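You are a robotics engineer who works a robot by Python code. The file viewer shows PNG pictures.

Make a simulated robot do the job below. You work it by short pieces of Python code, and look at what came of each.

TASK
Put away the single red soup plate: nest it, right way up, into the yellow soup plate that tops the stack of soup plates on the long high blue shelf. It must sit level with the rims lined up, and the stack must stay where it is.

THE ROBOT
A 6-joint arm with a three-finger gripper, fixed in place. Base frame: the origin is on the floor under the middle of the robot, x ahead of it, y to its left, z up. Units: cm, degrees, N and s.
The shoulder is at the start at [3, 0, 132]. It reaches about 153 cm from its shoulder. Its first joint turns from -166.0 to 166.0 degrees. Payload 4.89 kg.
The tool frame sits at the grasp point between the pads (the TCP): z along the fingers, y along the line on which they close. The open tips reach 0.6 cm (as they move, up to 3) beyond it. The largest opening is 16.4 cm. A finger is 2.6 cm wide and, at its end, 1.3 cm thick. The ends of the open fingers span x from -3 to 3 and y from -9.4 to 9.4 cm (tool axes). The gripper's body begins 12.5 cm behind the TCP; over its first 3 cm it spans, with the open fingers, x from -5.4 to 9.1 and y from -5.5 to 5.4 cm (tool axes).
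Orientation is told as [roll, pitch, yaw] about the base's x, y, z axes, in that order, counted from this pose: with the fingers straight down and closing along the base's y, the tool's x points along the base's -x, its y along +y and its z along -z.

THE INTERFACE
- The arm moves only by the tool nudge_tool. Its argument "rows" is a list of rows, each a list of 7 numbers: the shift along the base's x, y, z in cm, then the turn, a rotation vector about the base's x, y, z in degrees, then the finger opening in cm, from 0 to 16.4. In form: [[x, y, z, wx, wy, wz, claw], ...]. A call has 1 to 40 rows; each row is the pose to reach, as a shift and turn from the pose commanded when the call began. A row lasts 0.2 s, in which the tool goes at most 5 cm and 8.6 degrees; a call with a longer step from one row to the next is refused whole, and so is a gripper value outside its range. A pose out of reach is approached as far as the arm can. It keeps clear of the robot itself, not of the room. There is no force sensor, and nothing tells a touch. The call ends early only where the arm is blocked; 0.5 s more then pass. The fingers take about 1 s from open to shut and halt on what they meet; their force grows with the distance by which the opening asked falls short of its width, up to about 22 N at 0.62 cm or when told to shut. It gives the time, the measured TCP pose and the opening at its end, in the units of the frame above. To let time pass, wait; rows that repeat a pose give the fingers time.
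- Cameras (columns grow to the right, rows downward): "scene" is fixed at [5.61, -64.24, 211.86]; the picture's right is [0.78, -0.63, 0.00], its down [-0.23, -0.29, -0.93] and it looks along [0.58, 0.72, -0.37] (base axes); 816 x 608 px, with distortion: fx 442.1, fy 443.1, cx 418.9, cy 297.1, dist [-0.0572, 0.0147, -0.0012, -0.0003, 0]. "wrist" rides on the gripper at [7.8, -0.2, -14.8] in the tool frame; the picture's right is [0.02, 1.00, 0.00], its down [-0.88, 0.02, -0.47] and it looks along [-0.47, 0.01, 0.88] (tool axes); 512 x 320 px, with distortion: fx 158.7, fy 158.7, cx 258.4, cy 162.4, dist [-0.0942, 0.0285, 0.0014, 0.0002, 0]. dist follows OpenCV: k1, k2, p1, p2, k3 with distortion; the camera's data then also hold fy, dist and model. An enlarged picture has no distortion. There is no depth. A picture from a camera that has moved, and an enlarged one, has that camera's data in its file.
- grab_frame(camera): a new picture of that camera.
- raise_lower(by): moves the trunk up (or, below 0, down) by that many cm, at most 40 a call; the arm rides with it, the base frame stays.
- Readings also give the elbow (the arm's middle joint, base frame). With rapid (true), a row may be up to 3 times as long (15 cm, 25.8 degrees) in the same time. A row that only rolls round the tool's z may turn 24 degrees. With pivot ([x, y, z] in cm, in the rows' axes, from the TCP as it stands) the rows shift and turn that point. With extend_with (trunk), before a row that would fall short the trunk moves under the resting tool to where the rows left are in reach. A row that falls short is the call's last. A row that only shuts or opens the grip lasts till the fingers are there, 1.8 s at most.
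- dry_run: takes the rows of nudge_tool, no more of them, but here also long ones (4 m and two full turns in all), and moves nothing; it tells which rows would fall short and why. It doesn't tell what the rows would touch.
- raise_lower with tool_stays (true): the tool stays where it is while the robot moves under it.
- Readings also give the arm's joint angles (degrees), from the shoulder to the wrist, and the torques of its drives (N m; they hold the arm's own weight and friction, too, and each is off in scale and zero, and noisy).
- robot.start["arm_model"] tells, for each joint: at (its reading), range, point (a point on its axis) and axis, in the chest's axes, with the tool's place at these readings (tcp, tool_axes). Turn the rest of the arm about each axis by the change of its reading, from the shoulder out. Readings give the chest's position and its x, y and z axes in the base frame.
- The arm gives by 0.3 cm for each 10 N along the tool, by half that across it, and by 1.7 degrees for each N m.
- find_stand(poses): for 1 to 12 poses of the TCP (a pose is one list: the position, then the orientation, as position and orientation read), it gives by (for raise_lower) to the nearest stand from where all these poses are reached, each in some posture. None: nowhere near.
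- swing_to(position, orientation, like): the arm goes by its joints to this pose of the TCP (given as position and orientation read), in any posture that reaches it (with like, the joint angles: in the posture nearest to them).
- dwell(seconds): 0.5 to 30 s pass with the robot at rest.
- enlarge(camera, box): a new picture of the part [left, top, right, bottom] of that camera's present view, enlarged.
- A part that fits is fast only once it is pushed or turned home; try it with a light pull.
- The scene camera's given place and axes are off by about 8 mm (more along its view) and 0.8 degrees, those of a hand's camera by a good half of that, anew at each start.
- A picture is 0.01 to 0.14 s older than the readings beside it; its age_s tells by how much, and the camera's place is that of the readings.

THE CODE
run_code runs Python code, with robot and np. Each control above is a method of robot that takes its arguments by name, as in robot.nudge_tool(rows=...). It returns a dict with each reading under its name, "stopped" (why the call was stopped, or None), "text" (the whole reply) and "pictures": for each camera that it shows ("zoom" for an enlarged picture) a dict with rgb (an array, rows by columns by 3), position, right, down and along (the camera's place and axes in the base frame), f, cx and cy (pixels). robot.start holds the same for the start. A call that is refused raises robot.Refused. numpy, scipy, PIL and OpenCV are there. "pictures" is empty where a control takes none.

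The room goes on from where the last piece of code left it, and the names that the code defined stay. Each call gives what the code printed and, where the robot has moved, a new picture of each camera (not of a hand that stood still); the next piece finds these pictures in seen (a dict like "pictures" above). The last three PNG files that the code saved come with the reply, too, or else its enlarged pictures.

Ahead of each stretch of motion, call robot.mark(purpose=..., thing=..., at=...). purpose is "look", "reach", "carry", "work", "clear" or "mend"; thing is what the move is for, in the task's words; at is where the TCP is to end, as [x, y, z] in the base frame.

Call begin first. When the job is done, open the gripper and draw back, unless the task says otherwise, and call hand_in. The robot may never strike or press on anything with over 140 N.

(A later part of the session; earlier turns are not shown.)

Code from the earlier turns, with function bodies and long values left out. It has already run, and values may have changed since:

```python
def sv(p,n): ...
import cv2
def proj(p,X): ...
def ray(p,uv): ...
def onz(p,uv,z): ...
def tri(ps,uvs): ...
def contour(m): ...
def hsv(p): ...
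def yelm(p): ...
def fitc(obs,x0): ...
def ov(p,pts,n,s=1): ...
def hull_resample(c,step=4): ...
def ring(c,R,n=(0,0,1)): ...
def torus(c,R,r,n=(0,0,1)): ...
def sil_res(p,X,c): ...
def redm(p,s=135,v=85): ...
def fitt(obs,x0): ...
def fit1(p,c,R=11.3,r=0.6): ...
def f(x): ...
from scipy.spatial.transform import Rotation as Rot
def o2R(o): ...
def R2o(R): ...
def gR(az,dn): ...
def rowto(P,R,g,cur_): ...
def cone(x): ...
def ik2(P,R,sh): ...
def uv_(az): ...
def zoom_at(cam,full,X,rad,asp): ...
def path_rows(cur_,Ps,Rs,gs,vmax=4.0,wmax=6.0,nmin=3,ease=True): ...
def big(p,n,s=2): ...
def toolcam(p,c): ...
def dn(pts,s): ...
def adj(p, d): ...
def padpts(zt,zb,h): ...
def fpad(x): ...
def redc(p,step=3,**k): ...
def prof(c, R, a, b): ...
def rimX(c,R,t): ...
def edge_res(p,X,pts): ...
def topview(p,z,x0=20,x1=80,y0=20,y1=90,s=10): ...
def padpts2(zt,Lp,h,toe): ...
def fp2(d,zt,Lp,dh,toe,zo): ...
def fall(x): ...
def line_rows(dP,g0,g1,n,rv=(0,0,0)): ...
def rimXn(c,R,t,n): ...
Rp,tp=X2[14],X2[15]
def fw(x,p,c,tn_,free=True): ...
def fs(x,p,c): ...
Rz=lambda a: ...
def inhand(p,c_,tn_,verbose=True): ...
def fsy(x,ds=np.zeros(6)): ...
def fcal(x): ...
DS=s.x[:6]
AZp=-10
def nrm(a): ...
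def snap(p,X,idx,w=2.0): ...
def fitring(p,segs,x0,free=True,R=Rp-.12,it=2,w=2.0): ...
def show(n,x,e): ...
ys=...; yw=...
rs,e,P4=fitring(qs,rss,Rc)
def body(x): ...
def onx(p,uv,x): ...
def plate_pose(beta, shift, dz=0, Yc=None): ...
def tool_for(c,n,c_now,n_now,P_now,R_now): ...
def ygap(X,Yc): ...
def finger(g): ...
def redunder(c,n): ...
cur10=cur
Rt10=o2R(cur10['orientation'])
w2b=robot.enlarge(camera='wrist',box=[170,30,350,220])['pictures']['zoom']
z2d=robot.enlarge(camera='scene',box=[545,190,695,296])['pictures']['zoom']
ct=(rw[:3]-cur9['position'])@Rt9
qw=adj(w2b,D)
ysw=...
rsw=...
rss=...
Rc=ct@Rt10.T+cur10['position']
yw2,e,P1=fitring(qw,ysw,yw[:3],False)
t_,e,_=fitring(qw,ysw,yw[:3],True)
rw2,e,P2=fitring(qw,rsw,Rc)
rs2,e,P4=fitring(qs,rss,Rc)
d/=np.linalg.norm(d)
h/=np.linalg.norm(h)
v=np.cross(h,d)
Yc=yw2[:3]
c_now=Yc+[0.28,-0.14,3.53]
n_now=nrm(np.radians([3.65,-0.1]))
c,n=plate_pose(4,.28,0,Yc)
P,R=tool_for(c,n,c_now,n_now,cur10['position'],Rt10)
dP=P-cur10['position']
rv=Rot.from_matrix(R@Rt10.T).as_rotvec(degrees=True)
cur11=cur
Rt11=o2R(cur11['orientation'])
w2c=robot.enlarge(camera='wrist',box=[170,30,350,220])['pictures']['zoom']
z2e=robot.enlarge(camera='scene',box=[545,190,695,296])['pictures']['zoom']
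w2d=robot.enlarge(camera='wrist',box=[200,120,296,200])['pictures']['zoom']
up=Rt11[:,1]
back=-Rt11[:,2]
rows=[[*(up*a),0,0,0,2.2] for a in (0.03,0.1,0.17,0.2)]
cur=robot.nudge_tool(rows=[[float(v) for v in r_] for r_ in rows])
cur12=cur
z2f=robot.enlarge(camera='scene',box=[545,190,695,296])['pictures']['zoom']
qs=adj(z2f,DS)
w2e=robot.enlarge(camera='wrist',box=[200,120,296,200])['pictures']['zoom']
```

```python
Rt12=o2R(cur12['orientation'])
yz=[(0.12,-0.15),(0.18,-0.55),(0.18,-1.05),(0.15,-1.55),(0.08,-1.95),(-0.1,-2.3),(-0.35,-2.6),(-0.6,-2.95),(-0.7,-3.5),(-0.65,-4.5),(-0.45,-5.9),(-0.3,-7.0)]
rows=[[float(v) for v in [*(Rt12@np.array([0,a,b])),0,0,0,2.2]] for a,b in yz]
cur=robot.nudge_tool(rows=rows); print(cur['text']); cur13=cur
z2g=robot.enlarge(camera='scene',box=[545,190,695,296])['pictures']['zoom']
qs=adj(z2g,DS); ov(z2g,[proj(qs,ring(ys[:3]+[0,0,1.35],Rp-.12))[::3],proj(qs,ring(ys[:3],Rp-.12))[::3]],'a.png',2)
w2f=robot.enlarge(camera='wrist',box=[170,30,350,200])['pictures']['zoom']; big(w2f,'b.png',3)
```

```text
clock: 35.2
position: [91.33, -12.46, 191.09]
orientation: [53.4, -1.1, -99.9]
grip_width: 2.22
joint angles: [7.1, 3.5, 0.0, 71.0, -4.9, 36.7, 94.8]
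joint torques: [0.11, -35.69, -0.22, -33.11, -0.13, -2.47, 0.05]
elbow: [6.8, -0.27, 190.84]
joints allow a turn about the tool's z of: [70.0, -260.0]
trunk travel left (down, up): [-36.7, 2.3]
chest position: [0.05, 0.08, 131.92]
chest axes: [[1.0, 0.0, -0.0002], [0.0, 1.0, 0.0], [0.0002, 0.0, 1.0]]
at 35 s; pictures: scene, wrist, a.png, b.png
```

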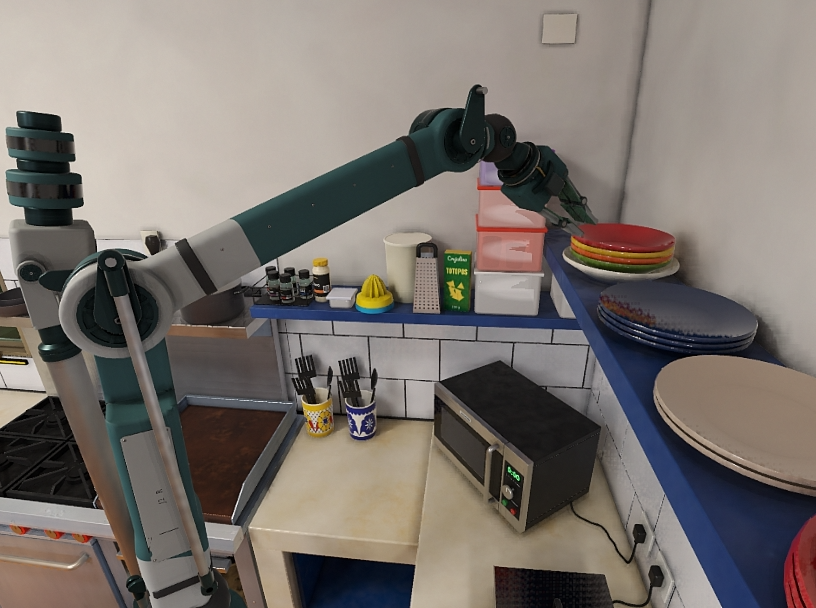

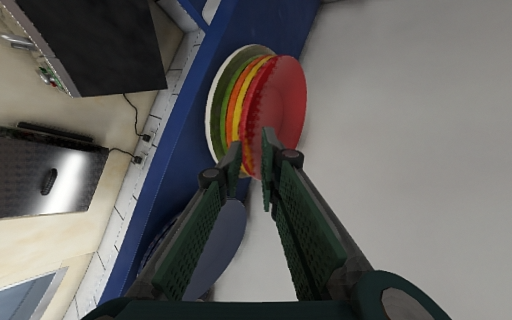

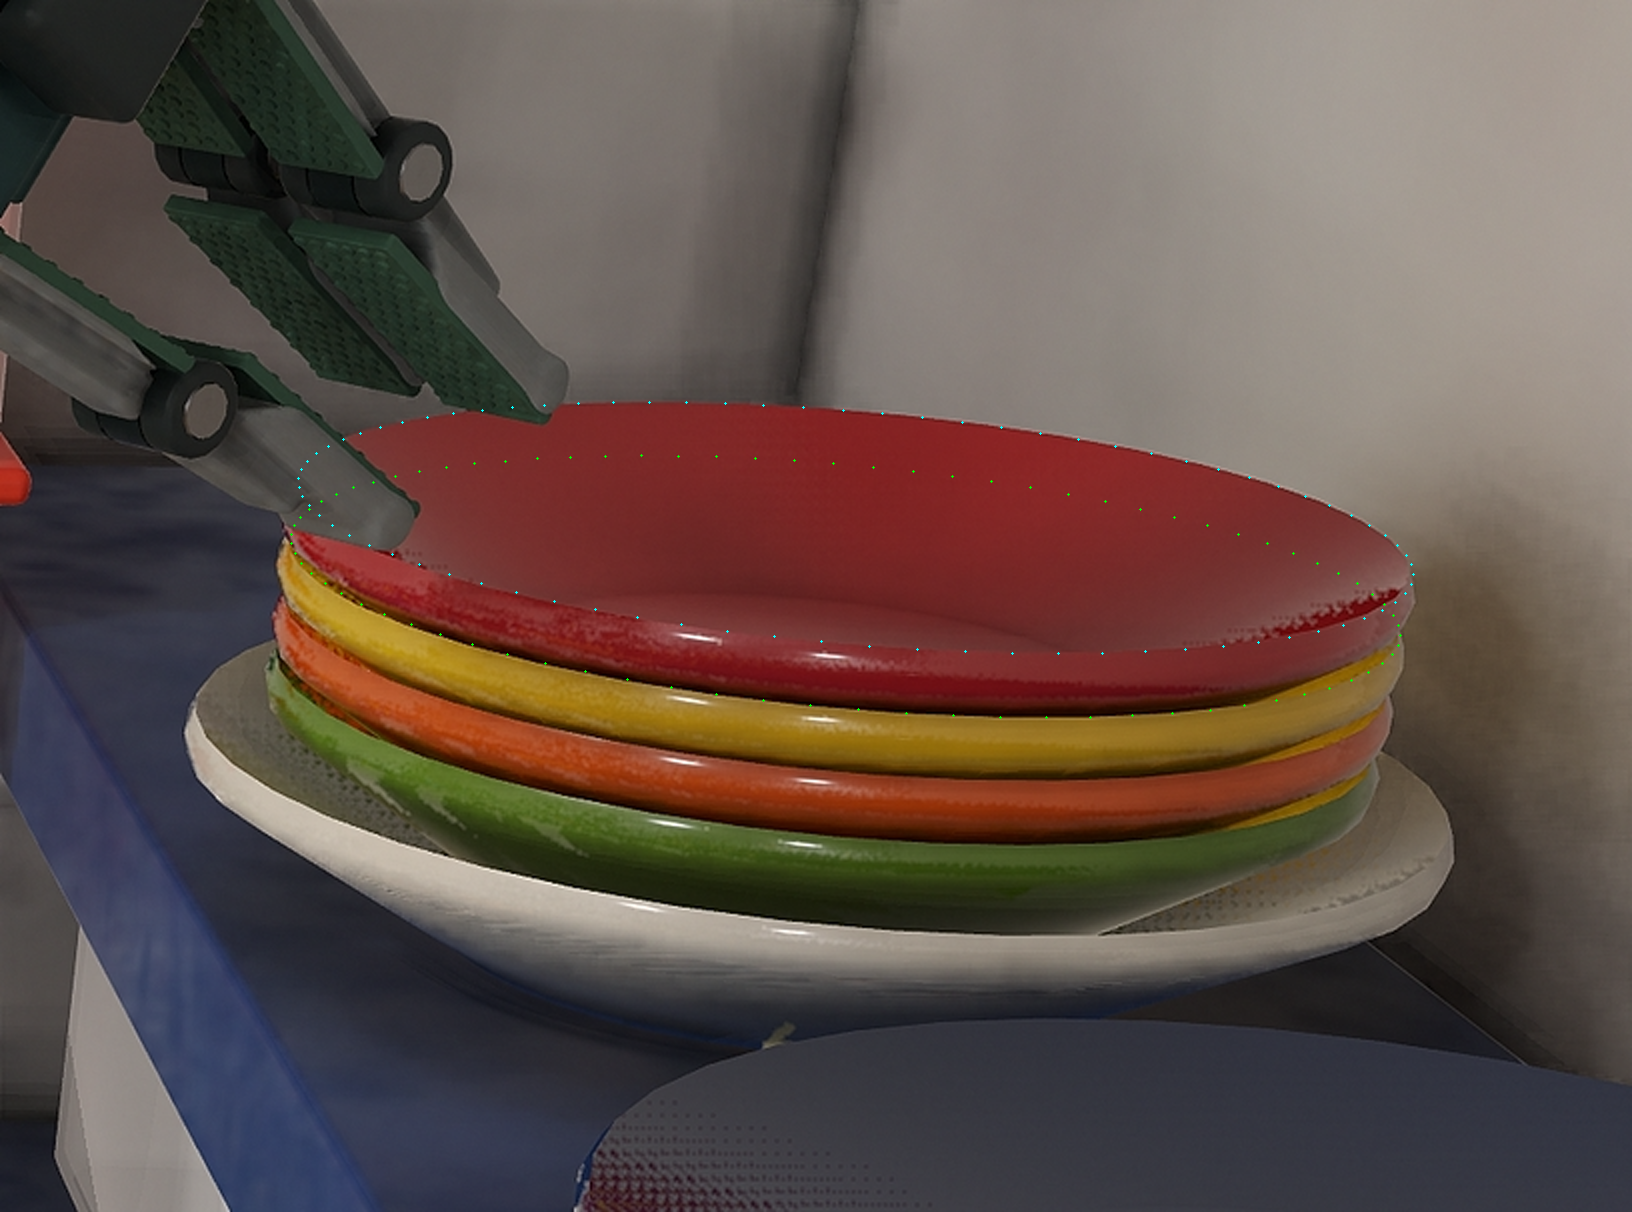

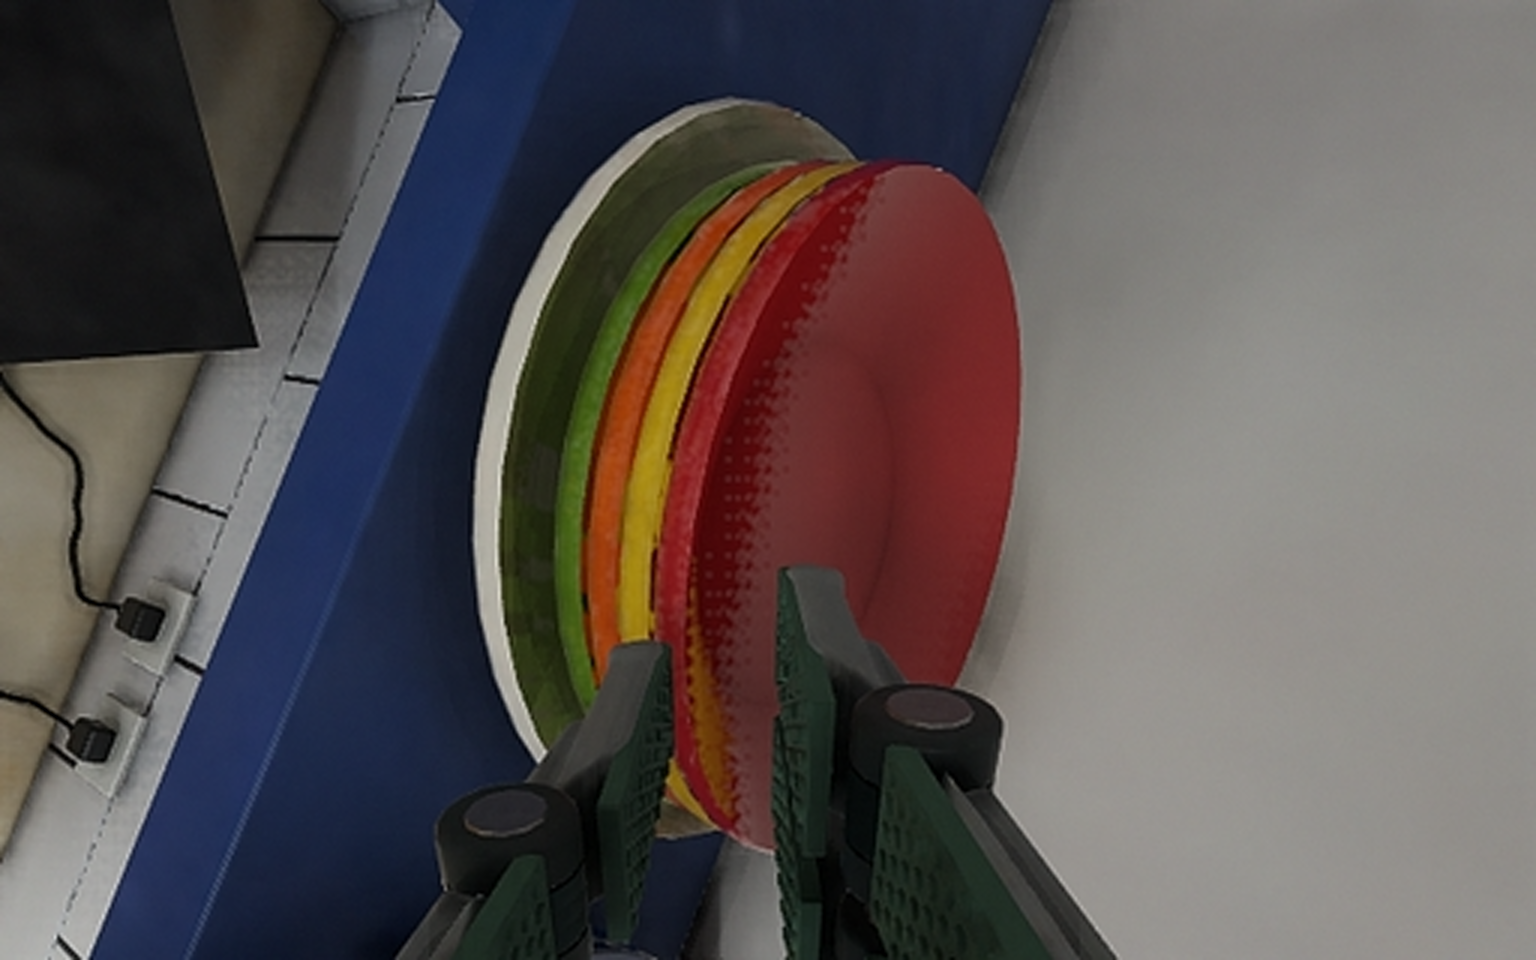

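```python
dP=-17*uv_(AZp)+[0,0,8]
robot.mark(purpose='clear',thing='red soup plate',at=[float(v) for v in cur13['position']+dP])
ts=[.07,.2,.37,.55,.73,.87,.96,1]; gs=[2.2,3.5,7,10.5,14,16.4,16.4,16.4]
rows=[[float(v) for v in [*(dP*a),0,0,0,g]] for a,g in zip(ts,gs)]
cur=robot.nudge_tool(rows=rows); print(cur['text'])
z2h=robot.enlarge(camera='scene',box=[545,190,695,296])['pictures']['zoom']; qs=adj(z2h,DS)
rss=[dn([(330,445),(450,413),(640,402),(850,410),(1050,434),(1250,476),(1370,523),(1405,555)],2),dn([(450,575),(600,610),(750,633),(900,648),(1060,654),(1220,645)],2)]
rf,e,P4=fitring(qs,rss,ys[:3]+[0,0,1.35]); show('red',rf,e); print('red - yellow',rf[:3]-ys[:3])
# stack shift: outline of the lower plates before and after
a=cv2.cvtColor(z2d['rgb'],cv2.COLOR_RGB2GRAY).astype(np.float32)[340:520,90:740]; b=cv2.cvtColor(z2h['rgb'],cv2.COLOR_RGB2GRAY).astype(np.float32)[340:520,90:740]
print('stack shift px',cv2.phaseCorrelate(a,b))
sv(z2h,'a.png')
w2g=robot.enlarge(camera='wrist',box=[200,70,340,190])['pictures']['zoom']; big(w2g,'b.png',2)
```

```text
clock: 37.2
position: [74.59, -9.28, 199.21]
orientation: [53.6, -0.9, -100.0]
grip_width: 16.32
joint angles: [5.8, -9.4, 0.0, 61.1, -6.5, 36.7, 97.0]
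joint torques: [-0.32, -20.69, -0.22, -30.38, -0.08, -2.37, 0.03]
elbow: [-6.74, 1.06, 190.54]
joints allow a turn about the tool's z of: [70.0, -270.0]
trunk travel left (down, up): [-36.7, 2.3]
chest position: [0.02, 0.09, 131.92]
chest axes: [[1.0, 0.0, 0.0], [0.0, 1.0, -0.0001], [0.0, 0.0001, 1.0]]
red [106.88 -15.02 186.23] [-0.05  0.14] res 0.28
red - yellow [-0.25  0.01  1.4 ]
stack shift px ((0.44411254467860317, 0.04489065109589774), 0.9208048353155944)
at 37 s; pictures: scene, wrist, a.png, b.png
```

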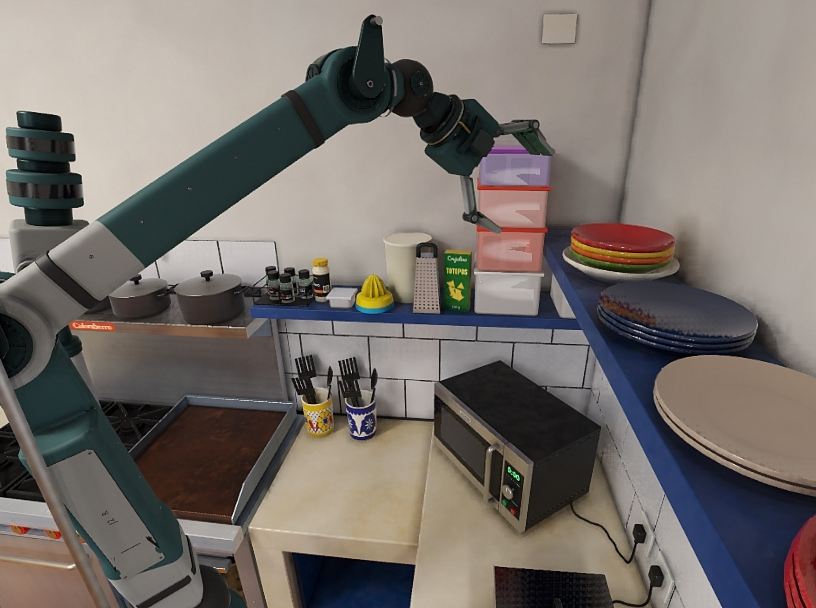

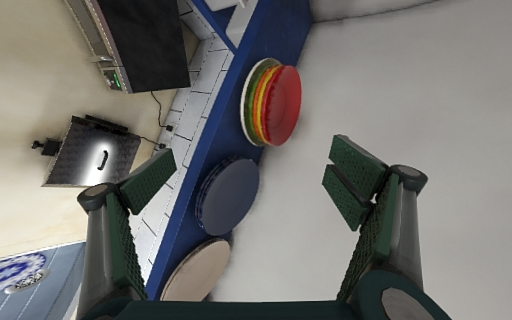

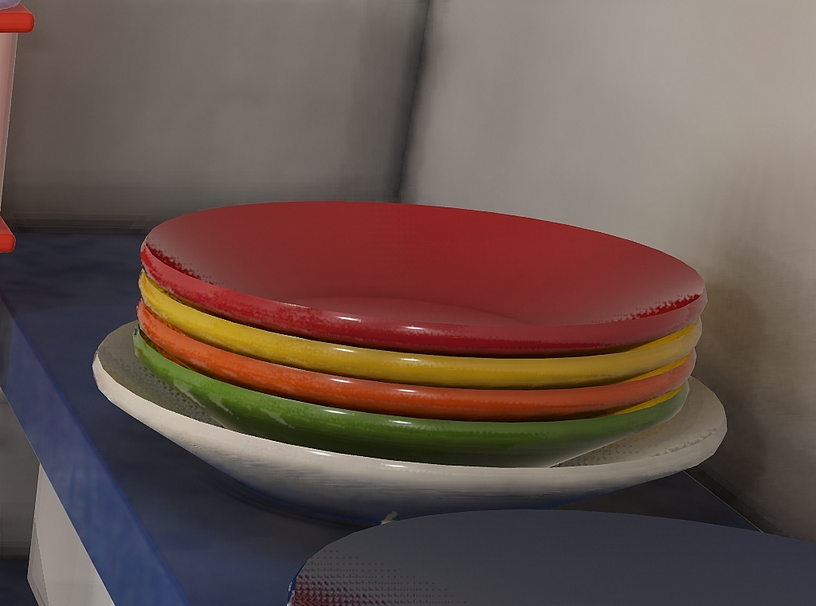

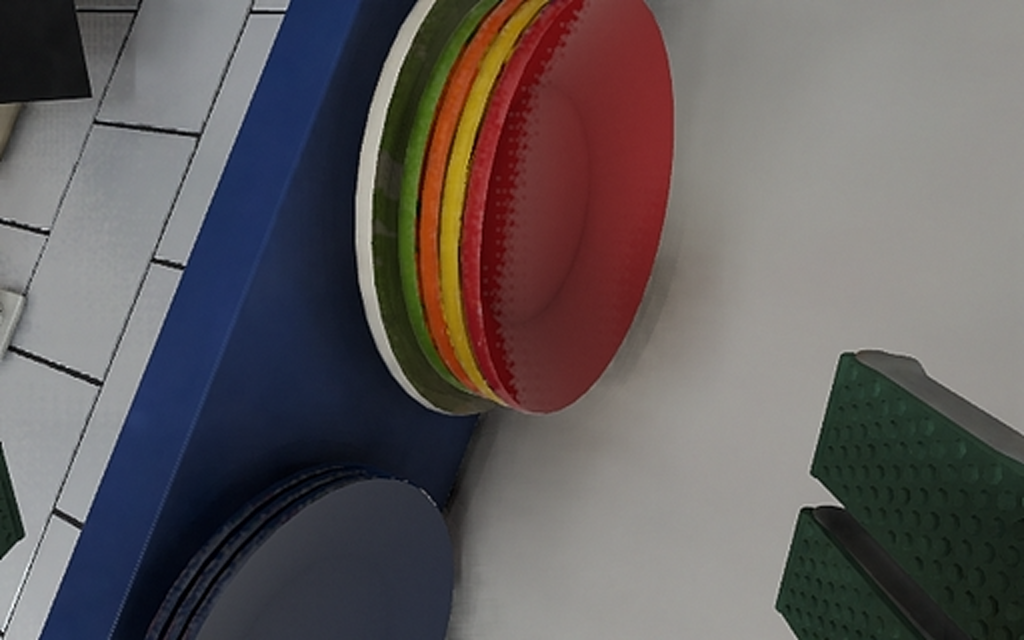

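Request:
hand_in()

```text
Handed in.
```

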